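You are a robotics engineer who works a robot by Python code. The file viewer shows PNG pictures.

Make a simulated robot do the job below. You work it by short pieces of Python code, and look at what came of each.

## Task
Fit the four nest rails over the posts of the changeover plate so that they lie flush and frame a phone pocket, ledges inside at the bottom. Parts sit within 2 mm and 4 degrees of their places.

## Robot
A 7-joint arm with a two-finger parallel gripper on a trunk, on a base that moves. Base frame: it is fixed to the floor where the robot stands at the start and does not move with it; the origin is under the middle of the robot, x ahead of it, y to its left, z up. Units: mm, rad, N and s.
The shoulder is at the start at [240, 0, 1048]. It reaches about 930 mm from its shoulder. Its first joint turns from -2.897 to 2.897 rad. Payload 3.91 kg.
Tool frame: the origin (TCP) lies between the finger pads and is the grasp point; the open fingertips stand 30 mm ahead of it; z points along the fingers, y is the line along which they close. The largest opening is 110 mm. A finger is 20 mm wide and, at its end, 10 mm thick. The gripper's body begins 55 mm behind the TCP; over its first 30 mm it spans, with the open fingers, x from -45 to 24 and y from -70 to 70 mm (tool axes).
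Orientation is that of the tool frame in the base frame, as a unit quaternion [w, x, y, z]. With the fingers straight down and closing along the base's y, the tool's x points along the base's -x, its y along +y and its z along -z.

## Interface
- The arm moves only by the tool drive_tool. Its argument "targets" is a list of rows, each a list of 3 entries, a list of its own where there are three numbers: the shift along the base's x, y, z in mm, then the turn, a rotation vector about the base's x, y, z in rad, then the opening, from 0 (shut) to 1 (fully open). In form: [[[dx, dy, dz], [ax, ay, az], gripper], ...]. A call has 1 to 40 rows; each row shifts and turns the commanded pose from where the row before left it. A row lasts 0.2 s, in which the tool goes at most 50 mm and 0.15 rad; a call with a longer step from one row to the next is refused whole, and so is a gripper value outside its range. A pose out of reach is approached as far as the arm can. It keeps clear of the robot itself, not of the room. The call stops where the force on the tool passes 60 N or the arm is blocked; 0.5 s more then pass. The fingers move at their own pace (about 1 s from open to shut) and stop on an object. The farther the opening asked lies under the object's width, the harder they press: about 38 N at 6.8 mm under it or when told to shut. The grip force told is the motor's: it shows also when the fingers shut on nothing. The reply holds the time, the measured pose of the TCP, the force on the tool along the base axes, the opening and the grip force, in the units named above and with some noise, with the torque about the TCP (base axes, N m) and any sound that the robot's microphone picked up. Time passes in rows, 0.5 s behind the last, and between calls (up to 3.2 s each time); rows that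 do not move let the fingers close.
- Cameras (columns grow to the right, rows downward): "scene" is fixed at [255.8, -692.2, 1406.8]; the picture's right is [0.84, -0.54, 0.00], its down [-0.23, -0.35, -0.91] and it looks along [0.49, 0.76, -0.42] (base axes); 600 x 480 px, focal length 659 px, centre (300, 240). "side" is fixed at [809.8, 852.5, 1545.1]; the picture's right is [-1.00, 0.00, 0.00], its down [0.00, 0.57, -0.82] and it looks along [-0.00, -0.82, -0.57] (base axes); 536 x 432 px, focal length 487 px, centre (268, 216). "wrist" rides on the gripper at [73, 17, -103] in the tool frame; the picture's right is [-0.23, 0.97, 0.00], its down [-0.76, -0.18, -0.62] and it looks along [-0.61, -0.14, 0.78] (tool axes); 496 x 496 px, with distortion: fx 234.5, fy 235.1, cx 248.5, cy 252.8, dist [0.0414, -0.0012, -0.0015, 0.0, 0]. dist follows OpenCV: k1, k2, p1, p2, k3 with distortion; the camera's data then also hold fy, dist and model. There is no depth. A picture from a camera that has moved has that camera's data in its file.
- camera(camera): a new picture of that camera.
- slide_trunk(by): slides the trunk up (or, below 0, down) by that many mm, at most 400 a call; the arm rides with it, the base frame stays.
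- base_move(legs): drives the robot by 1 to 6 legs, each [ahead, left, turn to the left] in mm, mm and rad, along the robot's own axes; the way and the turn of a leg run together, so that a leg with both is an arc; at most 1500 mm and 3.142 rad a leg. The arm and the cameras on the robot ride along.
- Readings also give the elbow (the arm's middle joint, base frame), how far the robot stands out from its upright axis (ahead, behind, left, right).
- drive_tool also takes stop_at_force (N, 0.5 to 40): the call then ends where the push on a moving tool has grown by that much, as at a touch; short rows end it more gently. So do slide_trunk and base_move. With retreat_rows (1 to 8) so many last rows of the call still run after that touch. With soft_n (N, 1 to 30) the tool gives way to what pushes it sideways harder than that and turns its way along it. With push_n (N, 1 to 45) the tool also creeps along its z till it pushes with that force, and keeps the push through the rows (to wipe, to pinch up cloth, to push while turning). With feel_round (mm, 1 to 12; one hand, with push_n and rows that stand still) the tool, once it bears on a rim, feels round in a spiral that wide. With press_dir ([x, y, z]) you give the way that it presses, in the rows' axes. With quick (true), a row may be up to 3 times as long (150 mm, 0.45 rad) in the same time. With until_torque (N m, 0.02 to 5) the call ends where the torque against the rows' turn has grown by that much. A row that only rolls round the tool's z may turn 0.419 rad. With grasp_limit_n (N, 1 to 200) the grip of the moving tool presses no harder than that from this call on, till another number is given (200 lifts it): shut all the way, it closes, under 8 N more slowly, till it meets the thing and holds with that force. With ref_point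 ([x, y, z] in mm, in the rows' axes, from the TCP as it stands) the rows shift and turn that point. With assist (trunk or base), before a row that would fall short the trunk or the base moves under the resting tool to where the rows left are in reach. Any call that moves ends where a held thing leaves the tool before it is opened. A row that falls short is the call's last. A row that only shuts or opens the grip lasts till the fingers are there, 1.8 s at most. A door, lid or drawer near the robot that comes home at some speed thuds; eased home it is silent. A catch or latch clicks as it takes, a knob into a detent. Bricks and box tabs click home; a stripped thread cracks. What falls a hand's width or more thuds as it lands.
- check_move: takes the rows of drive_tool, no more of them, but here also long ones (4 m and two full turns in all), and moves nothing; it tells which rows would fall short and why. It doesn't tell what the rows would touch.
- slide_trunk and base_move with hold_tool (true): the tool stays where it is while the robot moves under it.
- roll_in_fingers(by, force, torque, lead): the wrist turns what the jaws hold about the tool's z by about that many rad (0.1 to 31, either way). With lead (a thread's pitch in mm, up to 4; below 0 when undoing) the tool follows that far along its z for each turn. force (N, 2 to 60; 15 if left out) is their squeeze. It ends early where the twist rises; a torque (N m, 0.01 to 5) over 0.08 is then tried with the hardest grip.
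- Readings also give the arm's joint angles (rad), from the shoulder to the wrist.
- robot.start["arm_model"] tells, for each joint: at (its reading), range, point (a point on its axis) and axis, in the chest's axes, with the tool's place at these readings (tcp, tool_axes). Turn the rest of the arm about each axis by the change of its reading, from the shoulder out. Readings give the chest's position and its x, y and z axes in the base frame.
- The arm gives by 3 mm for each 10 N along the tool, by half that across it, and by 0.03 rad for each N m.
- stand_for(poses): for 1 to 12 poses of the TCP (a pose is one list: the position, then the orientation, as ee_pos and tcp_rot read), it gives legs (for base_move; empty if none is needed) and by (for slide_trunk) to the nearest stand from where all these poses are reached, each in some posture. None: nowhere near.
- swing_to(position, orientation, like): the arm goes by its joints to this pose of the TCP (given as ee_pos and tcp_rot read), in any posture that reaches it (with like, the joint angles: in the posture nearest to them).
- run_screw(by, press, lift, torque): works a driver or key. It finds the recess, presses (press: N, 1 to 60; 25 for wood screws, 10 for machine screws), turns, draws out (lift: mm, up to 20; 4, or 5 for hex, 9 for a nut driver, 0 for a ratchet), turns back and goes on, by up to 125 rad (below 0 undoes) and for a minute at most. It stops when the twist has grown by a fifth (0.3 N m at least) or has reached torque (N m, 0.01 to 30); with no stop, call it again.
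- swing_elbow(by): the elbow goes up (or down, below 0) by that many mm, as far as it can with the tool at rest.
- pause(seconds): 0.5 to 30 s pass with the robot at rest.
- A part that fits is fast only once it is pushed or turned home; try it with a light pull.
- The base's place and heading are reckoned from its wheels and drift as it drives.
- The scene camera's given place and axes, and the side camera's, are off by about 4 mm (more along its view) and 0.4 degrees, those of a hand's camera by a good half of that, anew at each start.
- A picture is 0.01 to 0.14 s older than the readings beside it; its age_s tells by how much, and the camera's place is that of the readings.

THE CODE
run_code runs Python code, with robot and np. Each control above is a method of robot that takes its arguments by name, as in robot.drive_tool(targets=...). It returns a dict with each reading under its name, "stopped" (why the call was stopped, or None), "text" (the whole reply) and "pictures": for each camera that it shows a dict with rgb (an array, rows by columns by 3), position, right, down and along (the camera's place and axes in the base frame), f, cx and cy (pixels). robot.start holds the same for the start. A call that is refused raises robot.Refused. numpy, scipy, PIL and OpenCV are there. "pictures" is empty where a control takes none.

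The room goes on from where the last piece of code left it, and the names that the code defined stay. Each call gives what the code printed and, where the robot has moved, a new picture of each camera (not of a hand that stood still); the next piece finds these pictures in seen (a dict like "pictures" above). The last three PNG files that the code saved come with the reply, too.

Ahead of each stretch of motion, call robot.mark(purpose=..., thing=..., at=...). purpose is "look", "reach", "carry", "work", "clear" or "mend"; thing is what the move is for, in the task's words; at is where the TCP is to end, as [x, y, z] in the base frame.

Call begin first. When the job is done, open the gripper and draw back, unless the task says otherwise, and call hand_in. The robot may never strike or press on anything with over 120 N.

Request:
begin()

```text
The code runs in /workdir/runs/start0.
t: 0.0
ee_pos: [354.2, -283.7, 1098.1]
tcp_rot: [0.0, 0.0, 1.0, 0.0]
force: [-0.7, 0.6, 0.7]
ft_torque: [-0.01, 0.02, 0.01]
grip_width: 109.9
finger_force: 0.0
joint angles: [0.106, 1.74, 0.873, 2.175, 0.988, 2.011, 0.665]
elbow: [582.8, -63.1, 1133.2]
trunk travel left (down, up): [-563.0, 119.0]
robot x, y, heading: [-1.9, -2.6, 0.002]
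stands out: [655.0, 340.0, 340.0, 353.0]
chest position: [140.1, 0.2, 1048.7]
chest axes: [[1.0, 0.0, 0.0], [0.0, 1.0, 0.0], [0.0, 0.0, 1.0]]
at 0 s; pictures: scene, wrist, side
```

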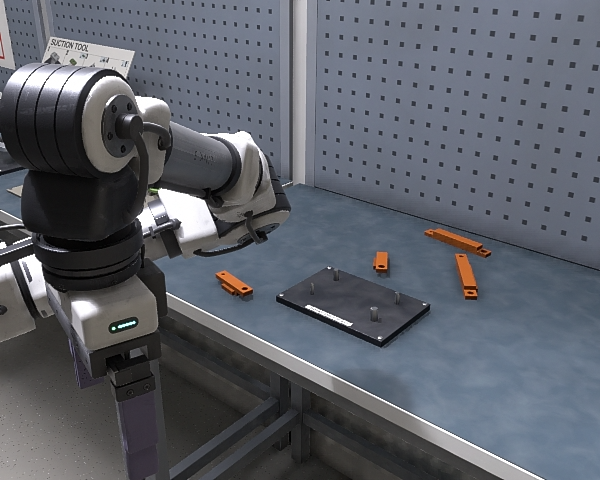

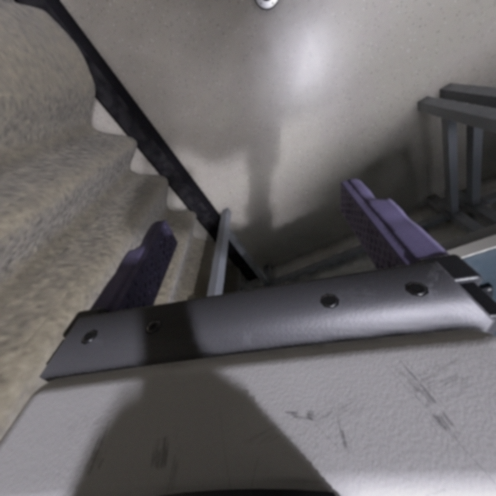

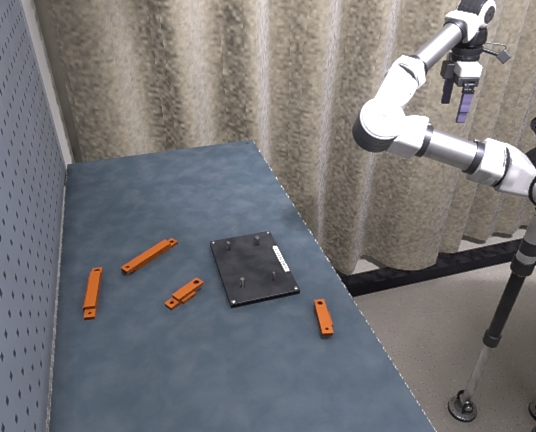

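```python
from PIL import Image
import cv2
S=robot.start
print(S.keys())
print(S['arm_model'])
P=S['pictures']
for k,v in P.items():
    print(k,{a:b for a,b in v.items() if a!='rgb'})
def crop(p,box,s,name):
    im=Image.fromarray(p['rgb'].astype(np.uint8)).crop(box)
    im=im.resize((im.width*s,im.height*s),Image.BICUBIC); im.save(name)
crop(P['scene'],(200,210,510,360),5,'a.png')
crop(P['side'],(70,215,350,350),5,'b.png')
```

```text
dict_keys(['stopped', 'text', 't', 'ee_pos', 'tcp_rot', 'force', 'ft_torque', 'grip_width', 'finger_force', 'joint angles', 'elbow', 'trunk travel left (down, up)', 'robot x, y, heading', 'stands out', 'chest position', 'chest axes', 'pictures', 'arm_model'])
{'at': [0.10559, 1.74009, 0.87284, 2.1752, 0.98751, 2.00992, 0.66567], 'range': [[-2.86234, 2.86234], [-1.15192, 2.16421], [-2.56563, 2.56563], [0.03491, 2.56563], [-2.86234, 2.86234], [-2.00713, 2.00713], [-3.00197, 3.00197]], 'point': [[100.0, 0.0, 100.0], [100.0, 0.0, 0.0], [205.9, -11.2, 18.2], [446.2, -63.9, 83.0], [388.9, -146.3, 149.6], [214.6, -283.0, 253.8], [214.6, -283.0, 183.8]], 'axis': [[0.0, 0.0, -1.0], [-0.1054, -0.9944, 0.0], [0.9802, -0.1039, 0.1684], [0.0606, -0.6526, -0.7552], [-0.712, -0.5585, 0.4255], [0.6172, -0.7868, 0.0001], [-0.0002, -0.0003, -1.0]], 'slides': [False, False, False, False, False, False, False], 'tcp': [214.5, -283.1, 48.8], 'tool_axes': [[-1.0, 0.0004, 0.0002], [0.0004, 1.0, -0.0003], [-0.0002, -0.0003, -1.0]]}
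scene {'position': array([ 255.8, -692.2, 1406.8]), 'right': array([ 0.8386, -0.5447,  0.    ]), 'down': array([-0.2273, -0.35  , -0.9088]), 'along': array([ 0.495 ,  0.7621, -0.4173]), 'f': 659.4, 'cx': 300.0, 'cy': 240.0, 'age_s': 0.04}
wrist {'position': array([ 281.3, -264.1, 1201.1]), 'right': array([ 0.2261,  0.9741, -0.002 ]), 'down': array([ 0.7618, -0.1755,  0.6235]), 'along': array([ 0.607 , -0.1426, -0.7817]), 'f': 234.5, 'cx': 248.5, 'cy': 252.8, 'fy': 235.1, 'dist': array([ 0.0414, -0.0012, -0.0015,  0.    ,  0.    ]), 'model': 'radial', 'age_s': 0.037}
side {'position': array([ 809.8,  852.5, 1545.1]), 'right': array([-1.    ,  0.0017,  0.    ]), 'down': array([ 0.001 ,  0.5734, -0.8192]), 'along': array([-0.0014, -0.8192, -0.5734]), 'f': 487.3, 'cx': 268.0, 'cy': 216.0, 'age_s': 0.047}
at 0 s; pictures: a.png, b.png
```

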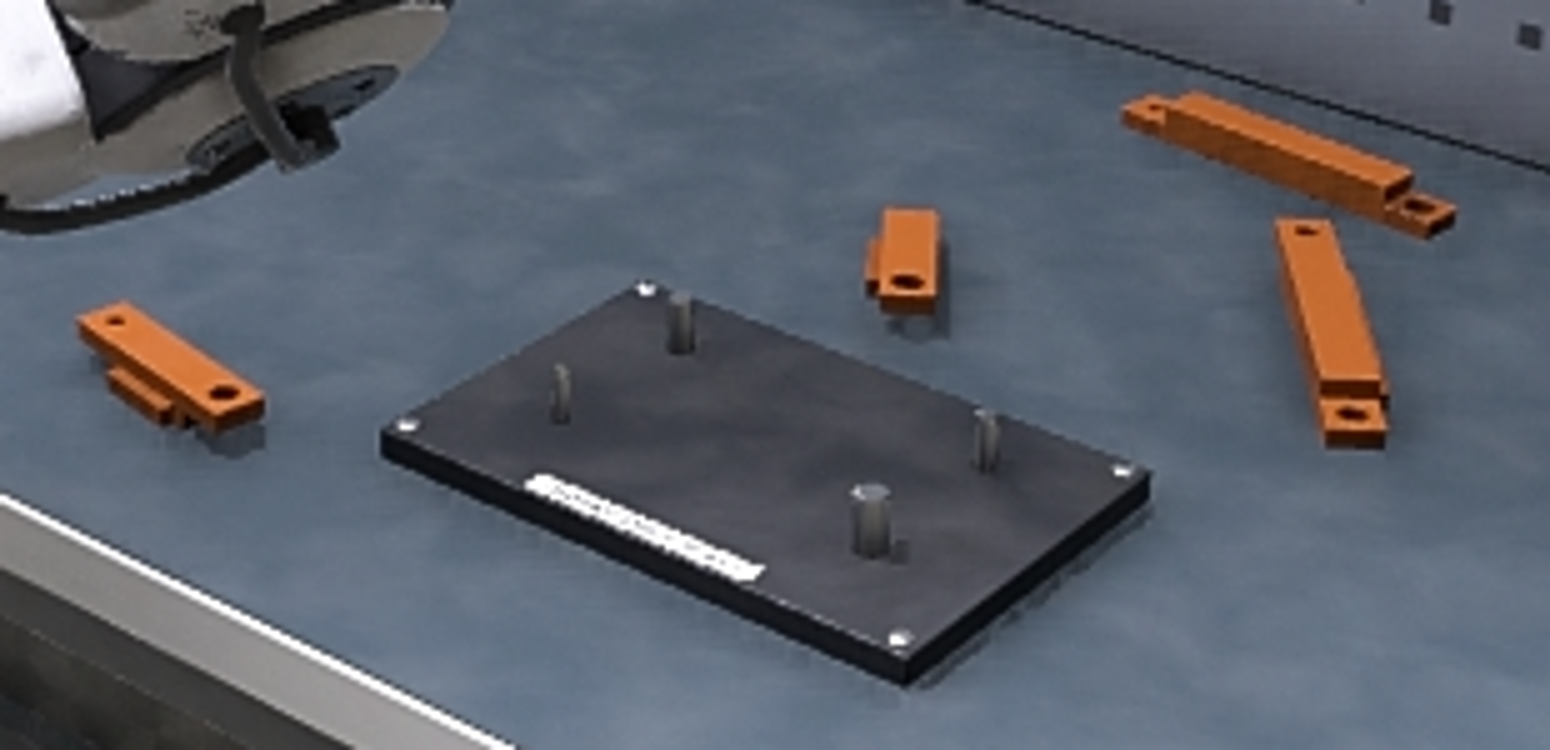

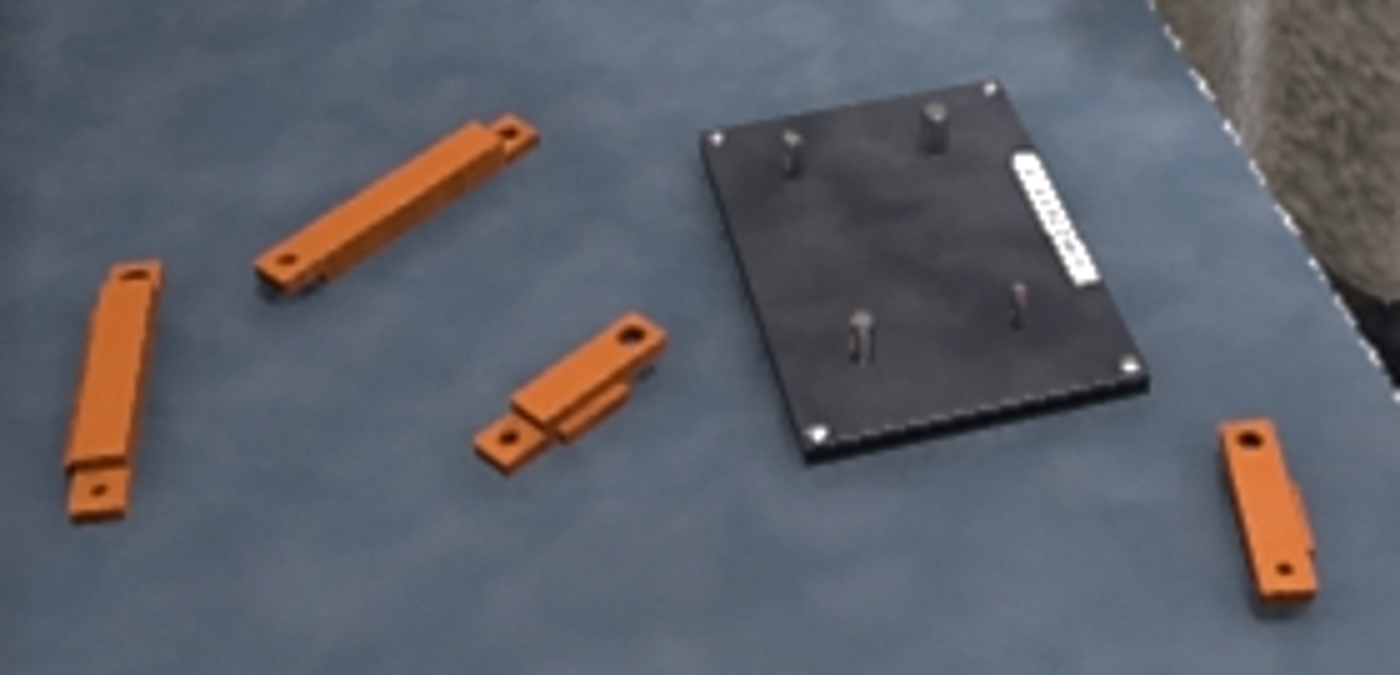

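```python
def avgpic(cam,n=8):
    ims=[]
    for i in range(n):
        r=robot.camera(camera=cam); p=r['pictures'][cam]; ims.append(p['rgb'].astype(np.float32))
    p=dict(p); p['rgb']=np.mean(ims,0); p['r']={k:v for k,v in r.items() if k!='pictures'}
    p['std']=np.std(ims,0).mean()
    return p
sc0=avgpic('scene',10); sd0=avgpic('side',10)
print(sc0['std'],sd0['std'],sc0['r'])
def ray(p,u,v):
    if 'dist' in p:
        K=np.array([[p['f'],0,p['cx']],[0,p['fy'],p['cy']],[0,0,1]])
        x,y=cv2.undistortPoints(np.array([[[u,v]]],float),K,np.array(p['dist']))[0,0]
    else:
        x=(u-p['cx'])/p['f']; y=(v-p['cy'])/p['f']
    d=np.array(p['along'])+x*np.array(p['right'])+y*np.array(p['down'])
    return np.array(p['position']),d/np.linalg.norm(d)
def tri(rs):
    A=np.zeros((3,3));b=np.zeros(3)
    for o,d in rs:
        M=np.eye(3)-np.outer(d,d);A+=M;b+=M@o
    X=np.linalg.solve(A,b)
    return X,[np.linalg.norm(np.cross(X-o,d)) for o,d in rs]
def onz(p,u,v,z):
    o,d=ray(p,u,v); return o+d*(z-o[2])/d[2]
a=lambda u,v:(200+u/5,210+v/5)
b=lambda u,v:(70+u/5,215+v/5)
pairs={'scrA':((408,425),(1130,365)),'scrB':((900,637),(990,89)),'scrC':((1122,470),(717,137)),'scrD':((646,289),(819,433)),
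'A':((560,367),(1019,288)),'B':((871,491),(935,111)),'C':((987,413),(792,136)),'D':((680,298),(861,318)),
'L1a':((1153,107),(99,490)),'L1b':((1418,205),(135,274)),'L2c':((1307,231),(287,260)),'L2d':((1351,414),(508,133)),
'S1b':((906,281),(631,334)),'S2d':((223,392),(1249,439)),'S2a':((116,320),(1284,569))}
np.set_printoptions(precision=2,suppress=True,linewidth=150)
T={}
for k,(p,q) in pairs.items():
    X,e=tri([ray(sc0,*a(*p)),ray(sd0,*b(*q))]);T[k]=X;print(k,X,np.round(e,1))
for i,j in [('A','B'),('B','C'),('C','D'),('D','A'),('L1a','L1b'),('L2c','L2d'),('S2d','S2a')]:
    print(i,j,np.linalg.norm((T[i]-T[j])[:2]))
crop(sc0,(360,215,510,315),10,'a.png')
crop(sd0,(75,228,215,328),10,'b.png')
crop(sc0,(205,255,445,355),6,'c.png')
```

```text
0.7163505 0.7639083 {'stopped': None, 'text': 'taken', 'taken': ''}
scrA [753.05 131.43 863.86] [1. 1.]
scrB [809.64 -56.38 862.27] [1.7 1.7]
scrC [933.2  -19.59 862.73] [1.3 1.3]
scrD [876.53 169.04 863.95] [1.4 1.4]
A [797.63 107.11 883.63] [1. 1.]
B [833.8  -11.85 883.16] [1.1 1.1]
C [896.4    6.19 883.24] [1.1 1.1]
D [860.64 125.59 883.93] [0.6 0.6]
L1a [1149.65  195.4   860.15] [0.8 0.8]
L1b [1170.92   71.62  860.25] [0.4 0.4]
L2c [1106.89   68.96  866.6 ] [1.5 1.5]
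L2d [1029.83  -28.45  858.25] [1.2 1.2]
S1b [955.12 117.11 867.83] [0.8 0.8]
S2d [709.03 177.87 868.41] [0.4 0.4]
S2a [702.27 243.92 868.73] [0.5 0.5]
A B 124.34123432016467
B C 65.13914643838221
C D 124.64410110561936
D A 65.66282721089043
L1a L1b 125.59602329005737
L2c L2d 124.19826628584012
S2d S2a 66.39515121708224
at 0 s; pictures: a.png, b.png, c.png
```

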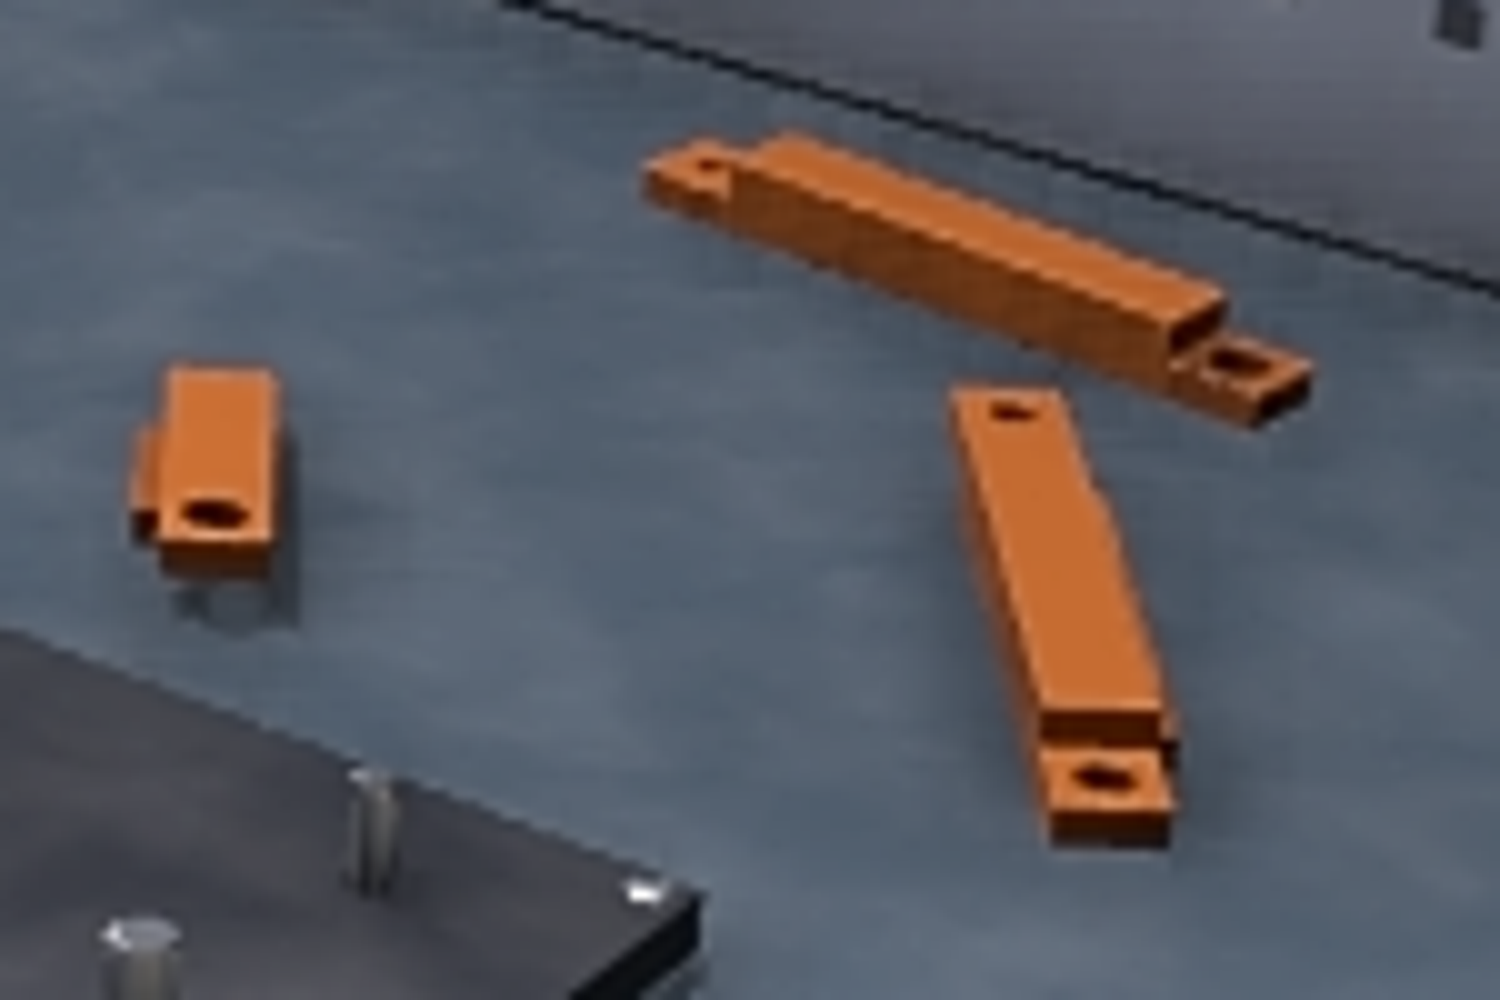

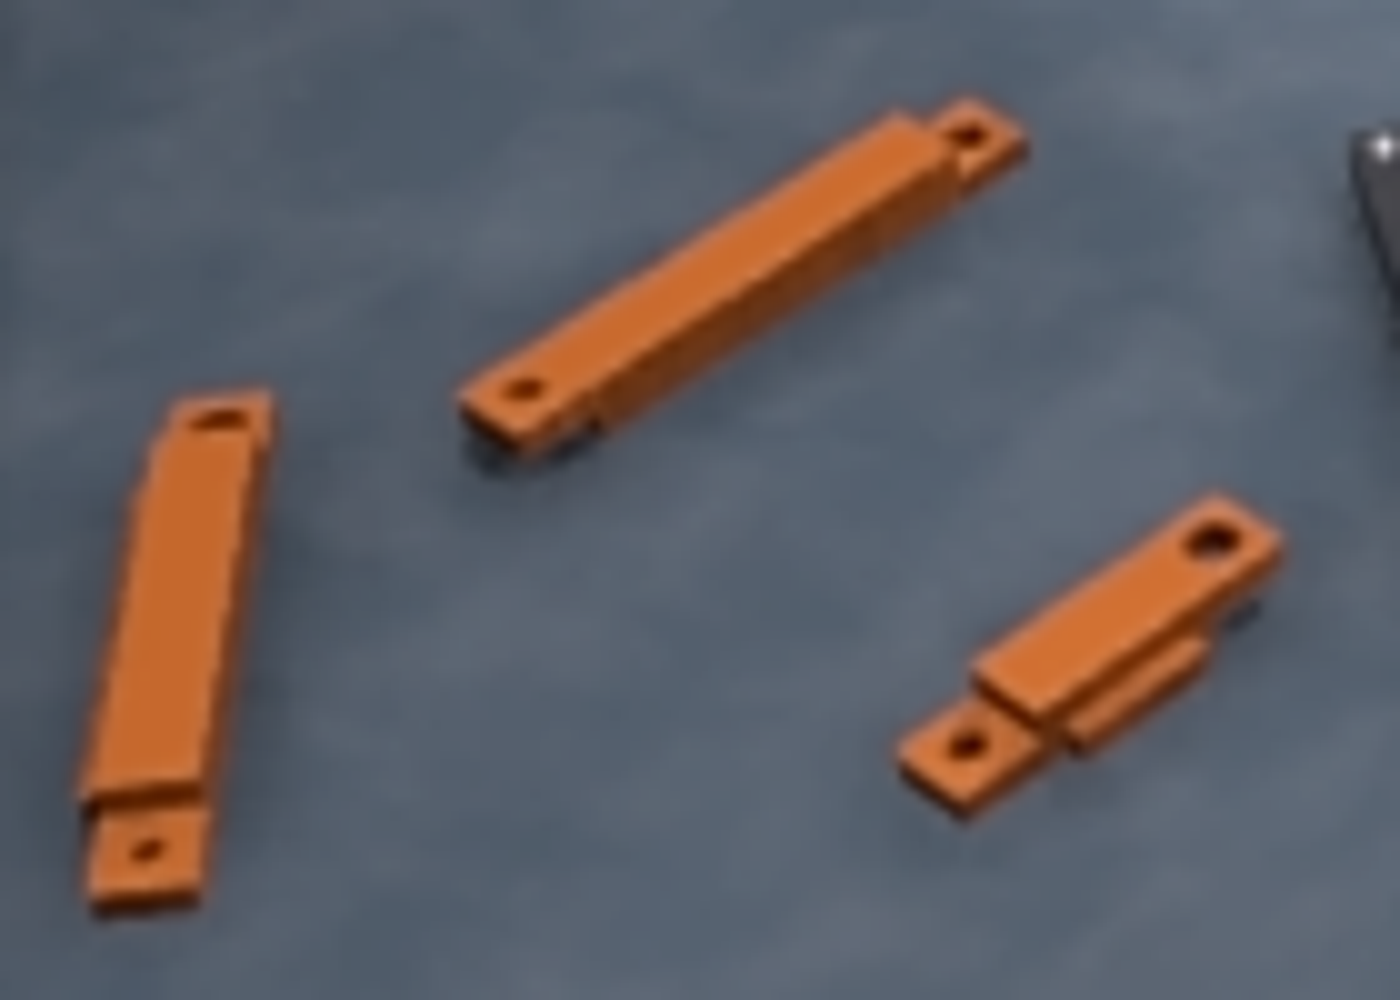

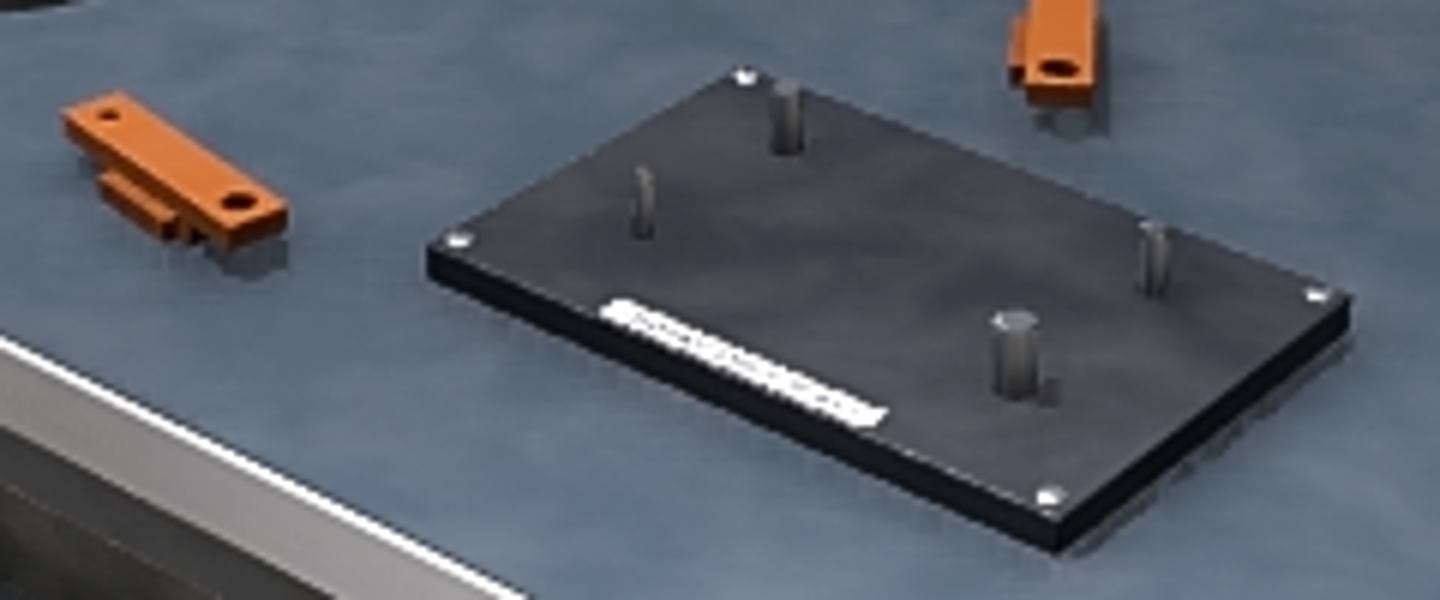

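```python
for nm,p,pts in [('wall side',sd0,[(67,166),(58,300),(51,420)]),('wall scene',sc0,[(315,187),(450,226),(598,270)]),('front side',sd0,[(254,142),(350,295),(435,430)]),('front scene',sc0,[(168,291),(350,390),(515,479)])]:
    print(nm,[onz(p,u,v,851) for u,v in pts])
crop(sc0,(0,220,330,480),4,'a.png')
crop(sd0,(340,0,536,220),6,'b.png')
crop(sd0,(20,150,180,432),4,'c.png')
```

```text
wall side [array([1392.74, -393.92,  851.  ]), array([1227.18,  152.11,  851.  ]), array([1146.36,  413.24,  851.  ])]
wall scene [array([1115.27,  563.63,  851.  ]), array([1220.19,  209.39,  851.  ]), array([1302.39,  -86.27,  851.  ])]
front side [array([ 851.81, -548.57,  851.  ]), array([643.19, 138.99, 851.  ]), array([554.17, 430.9 , 851.  ])]
front scene [array([608.65, 269.95, 851.  ]), array([ 707.26, -121.13,  851.  ]), array([ 766.45, -351.56,  851.  ])]
at 0 s; pictures: a.png, b.png, c.png
```

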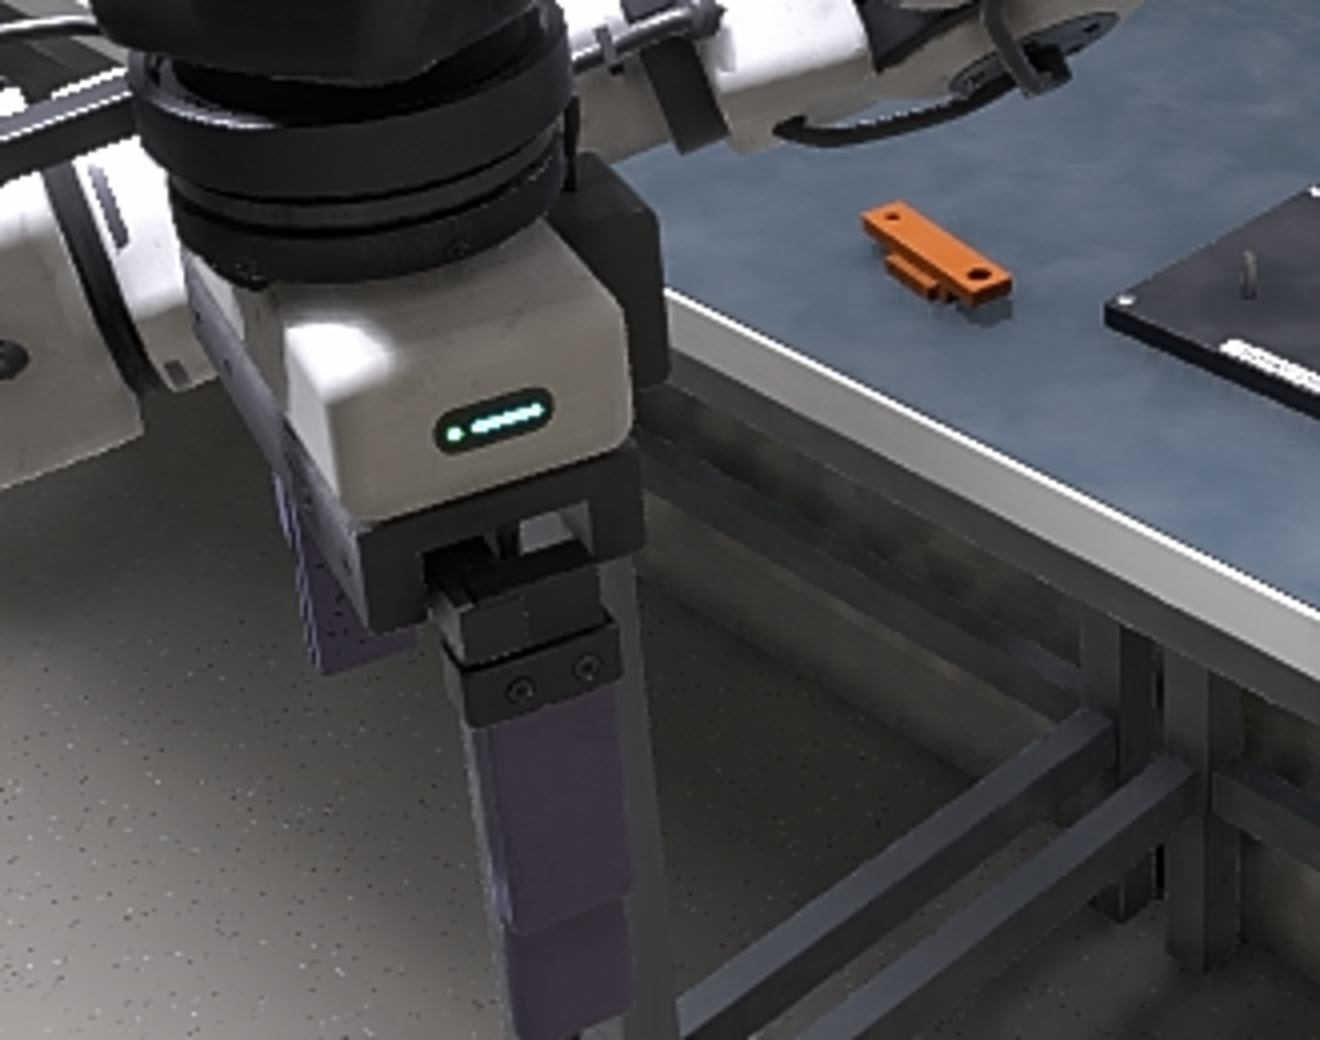

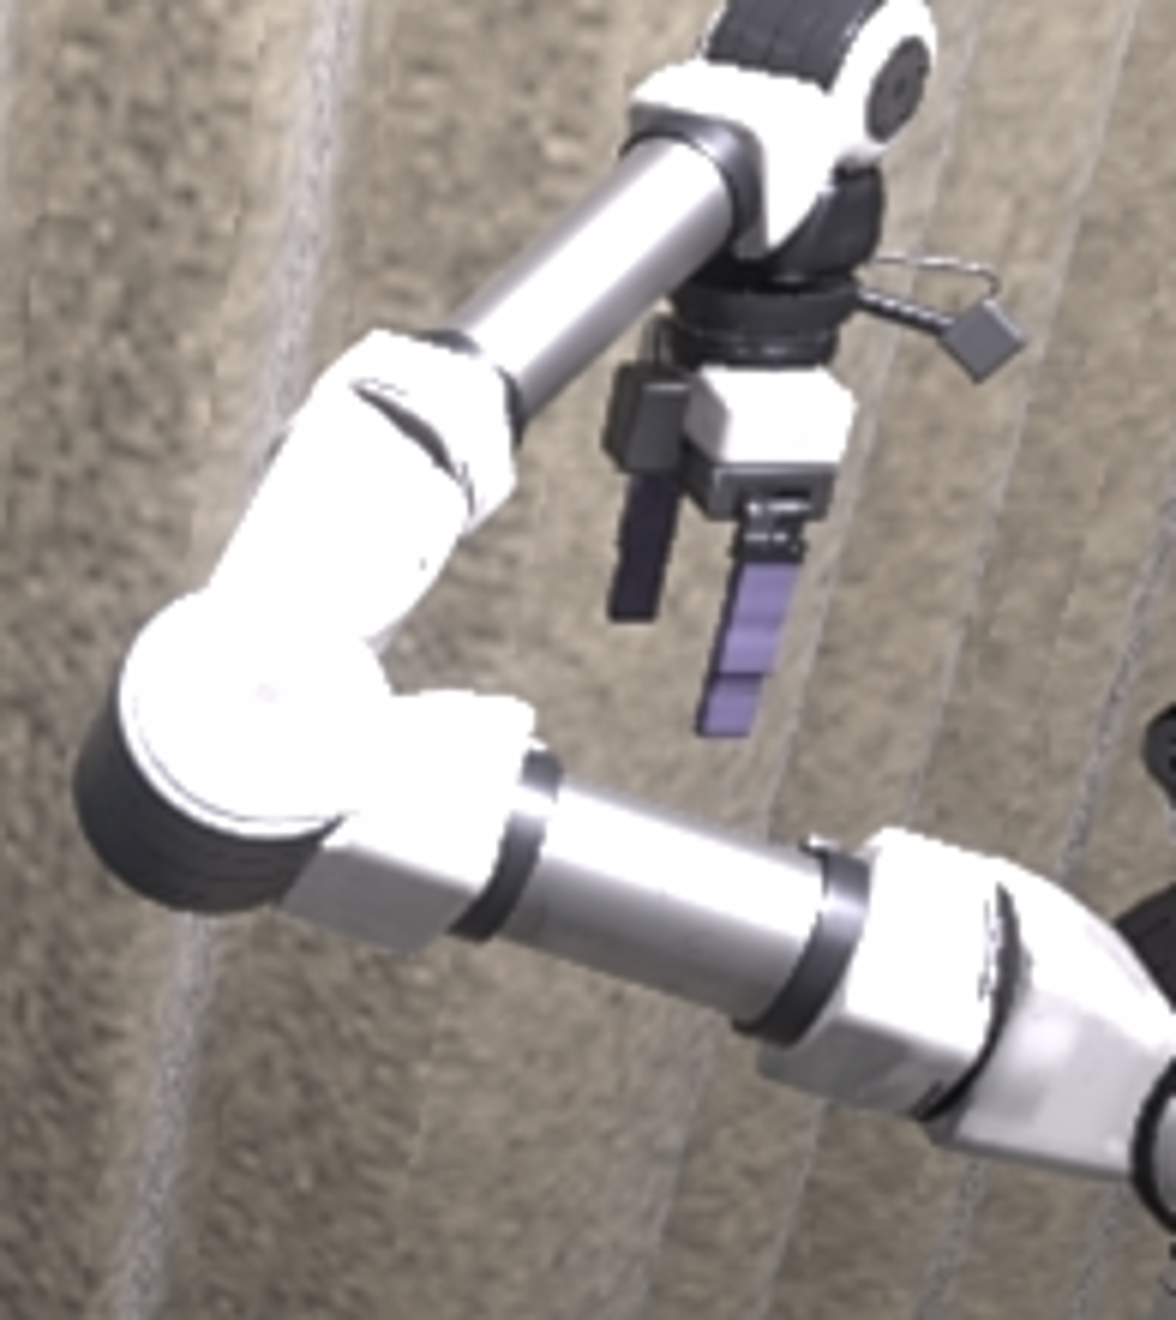

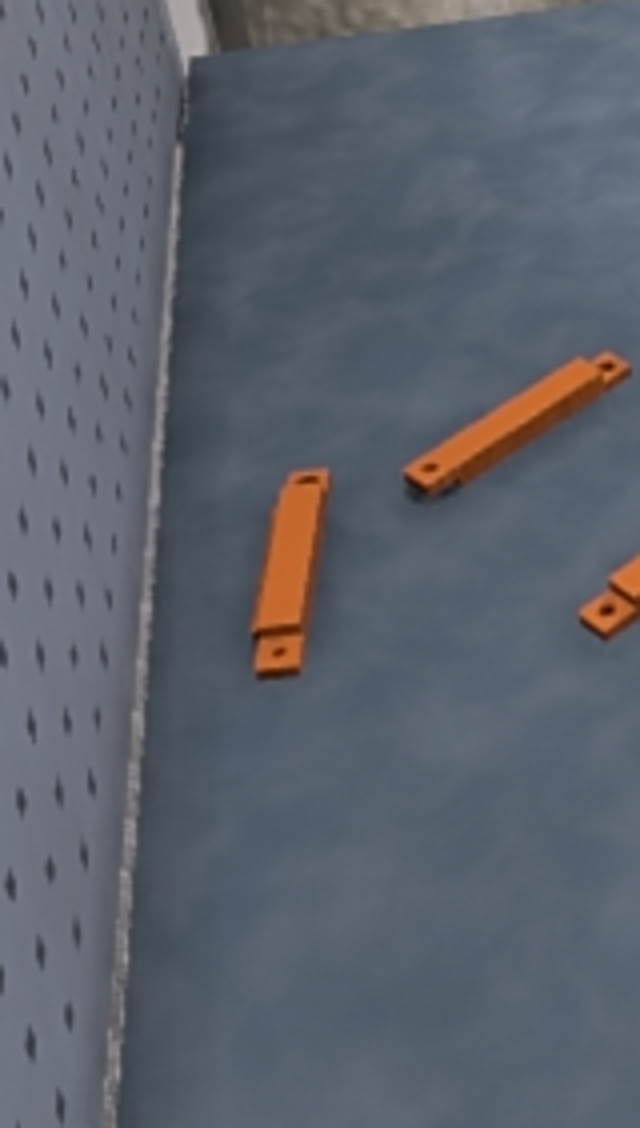

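```python
from scipy.spatial.transform import Rotation as Rot
def Rh(hdeg):
    h=np.radians(hdeg); x=np.array([np.cos(h),np.sin(h),0]); z=np.array([0,0,-1.]); return np.column_stack([x,np.cross(z,x),z])
def R2q(R):
    q=Rot.from_matrix(R).as_quat(); return [q[3],q[0],q[1],q[2]]
def q2R(q): return Rot.from_quat([q[1],q[2],q[3],q[0]]).as_matrix()
poses=[([1160,133,888],-80),([1150,130,980],-80),([816,48,900],-73),([976,142,888],50),([865,-3,900],16),([1068,20,888],52),([878,66,900],-73),([705,211,888],-84),([829,116,900],16)]
print(robot.stand_for(poses=[list(p)+R2q(Rh(h)) for p,h in poses])['text'])
# gripper body corners, from the scene picture
def onplane(p,u,v,n,c):
    o,d=ray(p,u,v); n=np.array(n,float); return o+d*(c-n@o)/(n@d)
def proj(p,X):
    X=np.atleast_2d(X)-np.array(p['position'])
    x=X@np.array(p['right']);y=X@np.array(p['down']);z=X@np.array(p['along'])
    x=x/z;y=y/z
    if 'dist' in p:
        k1,k2,p1,p2,k3=p['dist'];r2=x*x+y*y;g=1+k1*r2+k2*r2*r2+k3*r2**3
        x,y=x*g+2*p1*x*y+p2*(r2+2*x*x),y*g+p1*(r2+2*y*y)+2*p2*x*y
    return np.column_stack([p['cx']+p['f']*x,p['cy']+p.get('fy',p['f'])*y])
w0=avgpic('wrist',8)
R0=q2R(S['tcp_rot']);t0=np.array(S['ee_pos'])
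print(w0['position'],w0['right'],w0['along'])
for u,v in [(45,378),(78,313),(437,263),(489,330),(35,395)]:
    X=onplane(w0,u,v,R0[:,0],R0[:,0]@t0+20); print(R0.T@(X-t0))
print(proj(w0,t0+(R0@np.array([[10,55,30],[-10,55,30],[10,65,30],[10,-55,30],[-10,-55,30],[10,-65,30]]).T).T))
for i in range(4):
    p=robot.camera(camera='wrist')['pictures']['wrist'];print(p['position'],p['right']*1000,p['along']*1000)
crop(w0,(0,150,496,420),3,'a.png')
```

```text
legs: [[450.0, -150.0, 0.0]]
by: -100.0
[ 281.3 -264.1 1201.1] [ 0.23  0.97 -0.  ] [ 0.61 -0.14 -0.78]
[ 20.   -48.84 -73.02]
[ 20.   -53.36 -51.26]
[ 20.    59.33 -54.04]
[ 20.    57.18 -74.04]
[ 20.   -48.36 -77.12]
[[333.09 181.34]
 [333.15 211.52]
 [351.27 177.28]
 [158.55 218.77]
 [171.86 243.2 ]
 [144.28 221.71]]
[ 281.3 -264.1 1201.1] [226.1 974.1  -2. ] [ 607.  -142.6 -781.7]
[ 281.3 -264.1 1201.1] [226.1 974.1  -2. ] [ 607.  -142.6 -781.7]
[ 281.3 -264.1 1201.1] [226.1 974.1  -2. ] [ 607.  -142.6 -781.7]
[ 281.3 -264.1 1201.1] [226.1 974.1  -2. ] [ 607.  -142.6 -781.7]
at 0 s; pictures: scene, wrist, side, a.png
```

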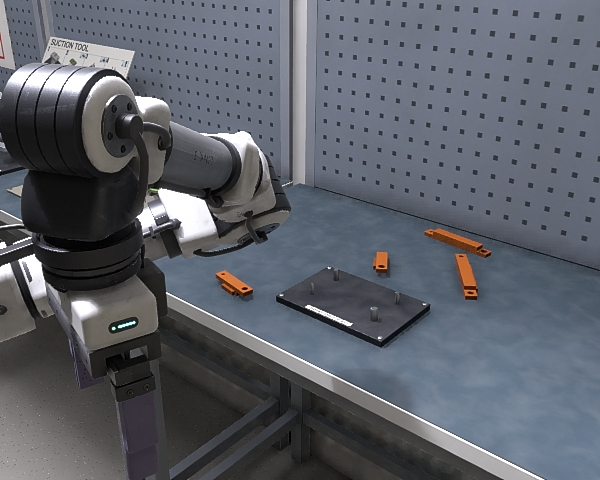

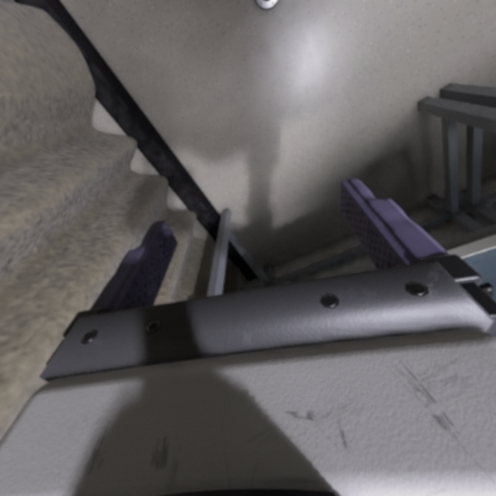

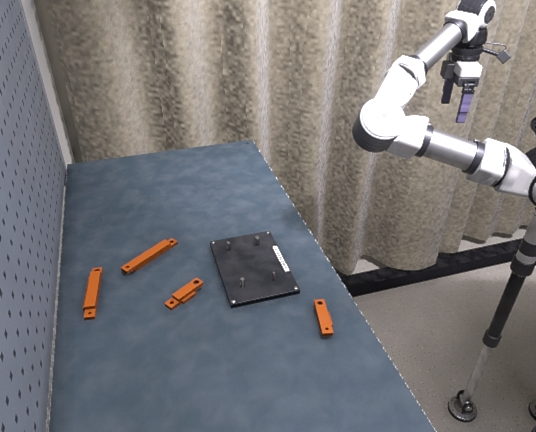

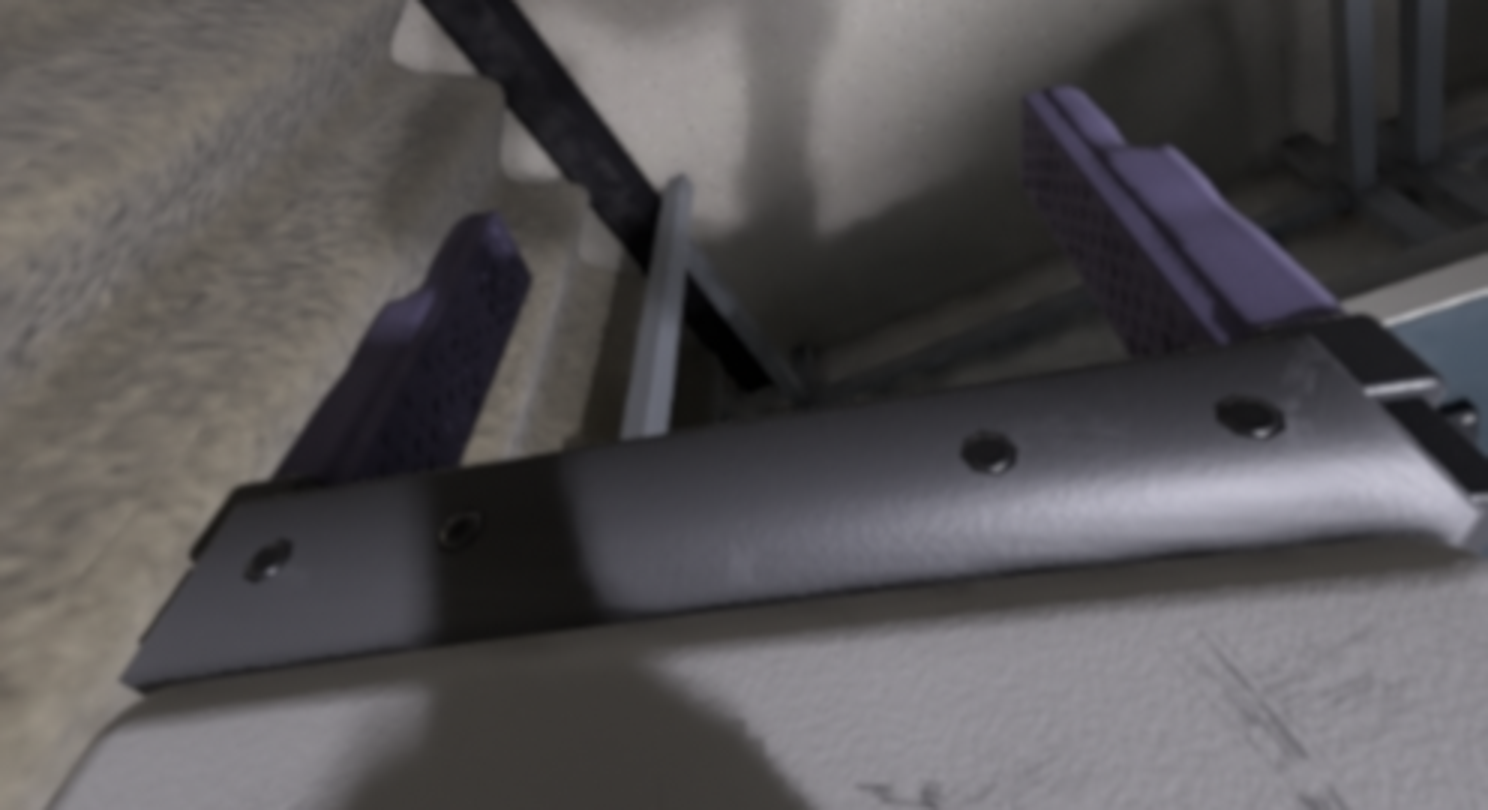

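```python
for sub in ([0],[0,1],[0,1,2,3,4,5,6],[7,8]):
    print(sub,robot.stand_for(poses=[list(poses[i][0])+R2q(Rh(poses[i][1])) for i in sub])['text'].replace('\n',' '))
path=[([900,0,1020],250),([1150,130,960],280),([1160,133,888],280),([1155,132,950],280),([816,48,950],287),([816,48,900],287),([816,48,950],287),([976,142,950],410),([976,142,888],410),([865,-3,900],376),([1068,20,888],412),([878,66,900],287),([705,211,950],276),([705,211,888],276),([829,116,900],376)]
for bx,by in [(290,0),(300,-60),(330,-80),(360,-100)]:
    cur=np.array(S['ee_pos']);h=180;rows=[]
    for p,hh in path:
        p=np.array(p)-[bx,by,0];rows.append([list(p-cur),[0,0,np.radians(hh-h)],0.5]);cur=p;h=hh
    print(bx,by,robot.check_move(targets=rows)['text'])
```

```text
[0] legs: [[375.0, 0.0, 0.0]] by: 0.0
[0, 1] legs: [[375.0, 0.0, 0.0]] by: 0.0
[0, 1, 2, 3, 4, 5, 6] legs: [[450.0, -150.0, 0.0]] by: -100.0
[7, 8] legs: [[75.0, 0.0, 0.0]] by: 0.0
290 0 would fall short: row 14 (row 14: the arm would meet the robot's body; short by 30.0 mm and 0.0 rad; another posture of the arm reaches the last pose; with assist the robot looks for a place from which the rows are in reach)
300 -60 would fall short: row 13, 14, 15 (row 13: the arm would meet the robot's body; short by 33.0 mm and 0.035 rad; another posture of the arm reaches the last pose; with assist the robot looks for a place from which the rows are in reach)
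330 -80 would fall short: row 13, 14, 15 (row 13: the arm would meet the robot's body; short by 78.0 mm and 0.07 rad; another posture of the arm reaches the last pose; with assist the robot looks for a place from which the rows are in reach)
360 -100 would fall short: row 6, 13, 14, 15 (row 6: joint 4 at its end (1 is at the shoulder); short by 11.0 mm and 0.0 rad; another posture of the arm reaches the last pose; with assist the robot looks for a place from which the rows are in reach)
at 0 s; pictures: scene, wrist, side
```

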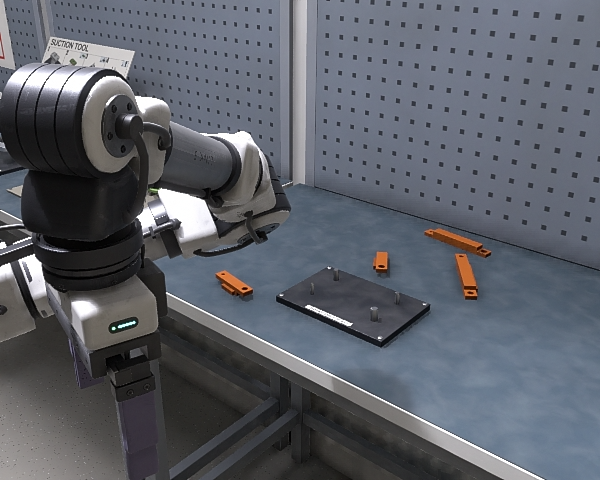

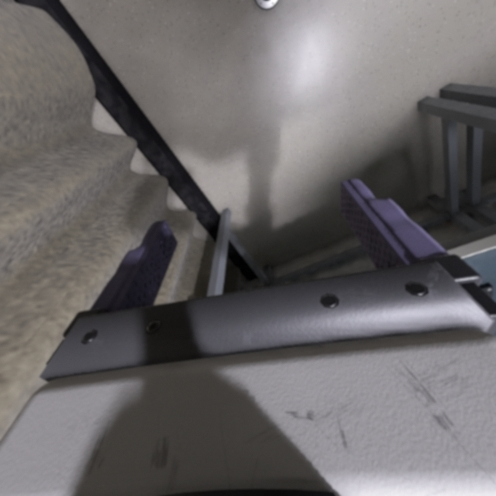

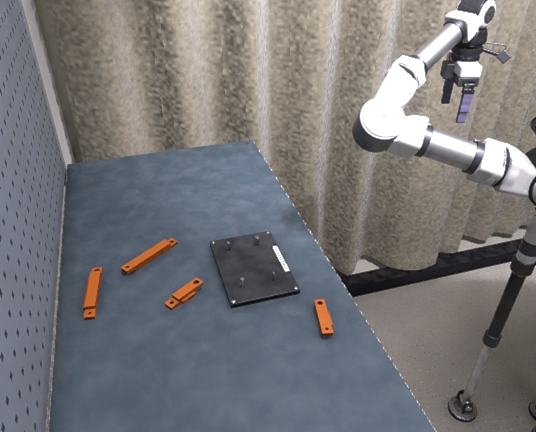

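```python
def teststand(bx,by,th,path=path):
    c,s=np.cos(th),np.sin(th);Rz=np.array([[c,-s,0],[s,c,0],[0,0,1]])
    cur=np.array(S['ee_pos']);h=180;rows=[]
    for p,hh in path:
        p=Rz.T@(np.array(p)-[bx,by,0]);hh=hh-np.degrees(th);rows.append([list(p-cur),[0,0,np.radians(hh-h)],0.5]);cur=p;h=hh
    sh=np.array([bx+240*c,by+240*s,1048])
    print(bx,by,th,'dL1',round(np.linalg.norm(sh-[1160,133,1093])),'dS2',round(np.linalg.norm(sh-[705,211,1093])),'dAB',round(np.linalg.norm(sh-[816,48,1105])),'edge',round(657-0.958*bx-0.287*by),robot.check_move(targets=rows)['text'][:140])
for st in [(270,0,0),(270,40,0),(280,60,0),(290,0,0.29),(300,-40,0.29),(310,-80,0.29),(320,-120,0.35),(300,0,0.15),(285,0,0.1)]:
    teststand(*st)
```

```text
270 0 0 dL1 665 dS2 291 dAB 315 edge 398 every row is in reach
270 40 0 dL1 658 dS2 263 dAB 311 edge 387 would fall short: row 14, 15 (row 14: joint 4 at its end (1 is at the shoulder); short by 49.0 mm and 0.0 rad; another posture of the arm re
280 60 0 dL1 646 dS2 243 dAB 302 edge 372 would fall short: row 13, 14, 15 (row 13: joint 4 at its end (1 is at the shoulder); short by 58.0 mm and 0.052 rad; another posture of the 
290 0 0.29 dL1 645 dS2 238 dAB 302 edge 379 would fall short: row 13, 14, 15 (row 13: joint 4 at its end (1 is at the shoulder); short by 64.0 mm and 0.052 rad; another posture of the 
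300 -40 0.29 dL1 640 dS2 257 dAB 292 edge 381 would fall short: row 14, 15 (row 14: joint 4 at its end (1 is at the shoulder); short by 57.0 mm and 0.0 rad; another posture of the arm re
310 -80 0.29 dL1 638 dS2 281 dAB 288 edge 383 every row is in reach
320 -120 0.35 dL1 639 dS2 299 dAB 289 edge 385 every row is in reach
300 0 0.15 dL1 632 dS2 247 dAB 285 edge 370 would fall short: row 13, 14, 15 (row 13: joint 4 at its end (1 is at the shoulder); short by 69.0 mm and 0.052 rad; another posture of the 
285 0 0.1 dL1 647 dS2 264 dAB 299 edge 384 would fall short: row 14, 15 (row 14: joint 4 at its end (1 is at the shoulder); short by 42.0 mm and 0.0 rad; another posture of the arm re
at 0 s; pictures: scene, wrist, side
```

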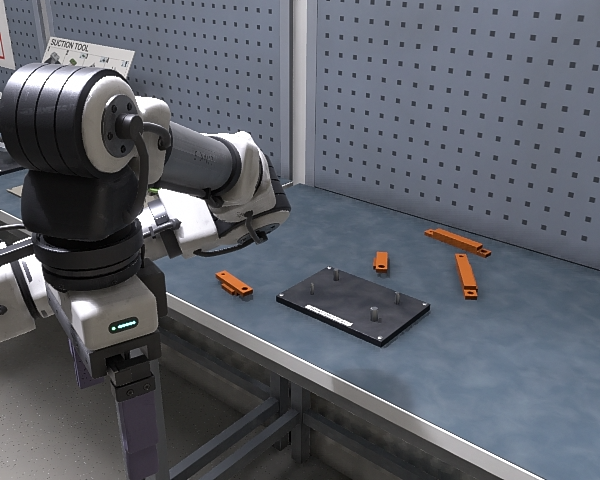

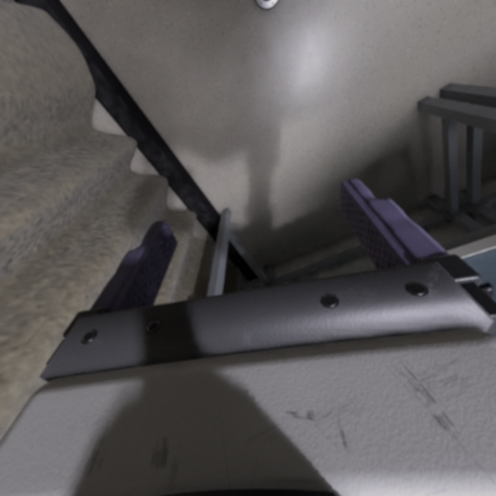

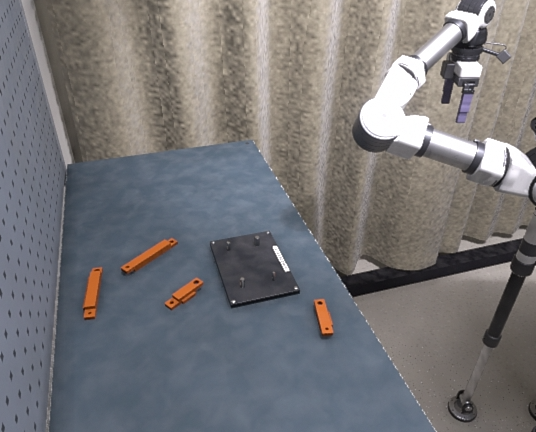

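```python
teststand(255,0,0);teststand(277,0,0)
robot.mark(purpose="reach",thing="long nest rail with two low ends",at=[620,-284,1098])
r=robot.base_move(legs=[[268,0,0]]);print(r['text'])
```

```text
255 0 0 dL1 680 dS2 301 dAB 330 edge 413 every row is in reach
277 0 0 dL1 658 dS2 286 dAB 308 edge 392 every row is in reach
t: 2.2
ee_pos: [624.4, -279.4, 1096.5]
tcp_rot: [0.0, -0.001, 1.0, 0.0]
force: [0.2, 0.1, -0.2]
ft_torque: [0.01, -0.02, -0.02]
grip_width: 109.9
finger_force: 0.0
joint angles: [0.106, 1.74, 0.873, 2.175, 0.988, 2.011, 0.665]
elbow: [852.7, -60.9, 1129.7]
trunk travel left (down, up): [-563.0, 119.0]
robot x, y, heading: [267.9, 2.8, 0.004]
stands out: [656.0, 340.0, 340.0, 353.0]
chest position: [407.8, 2.1, 1047.3]
chest axes: [[1.0, 0.0028, -0.0003], [-0.0028, 1.0, 0.0], [0.0003, 0.0, 1.0]]
at 2 s; pictures: scene, wrist, side
```

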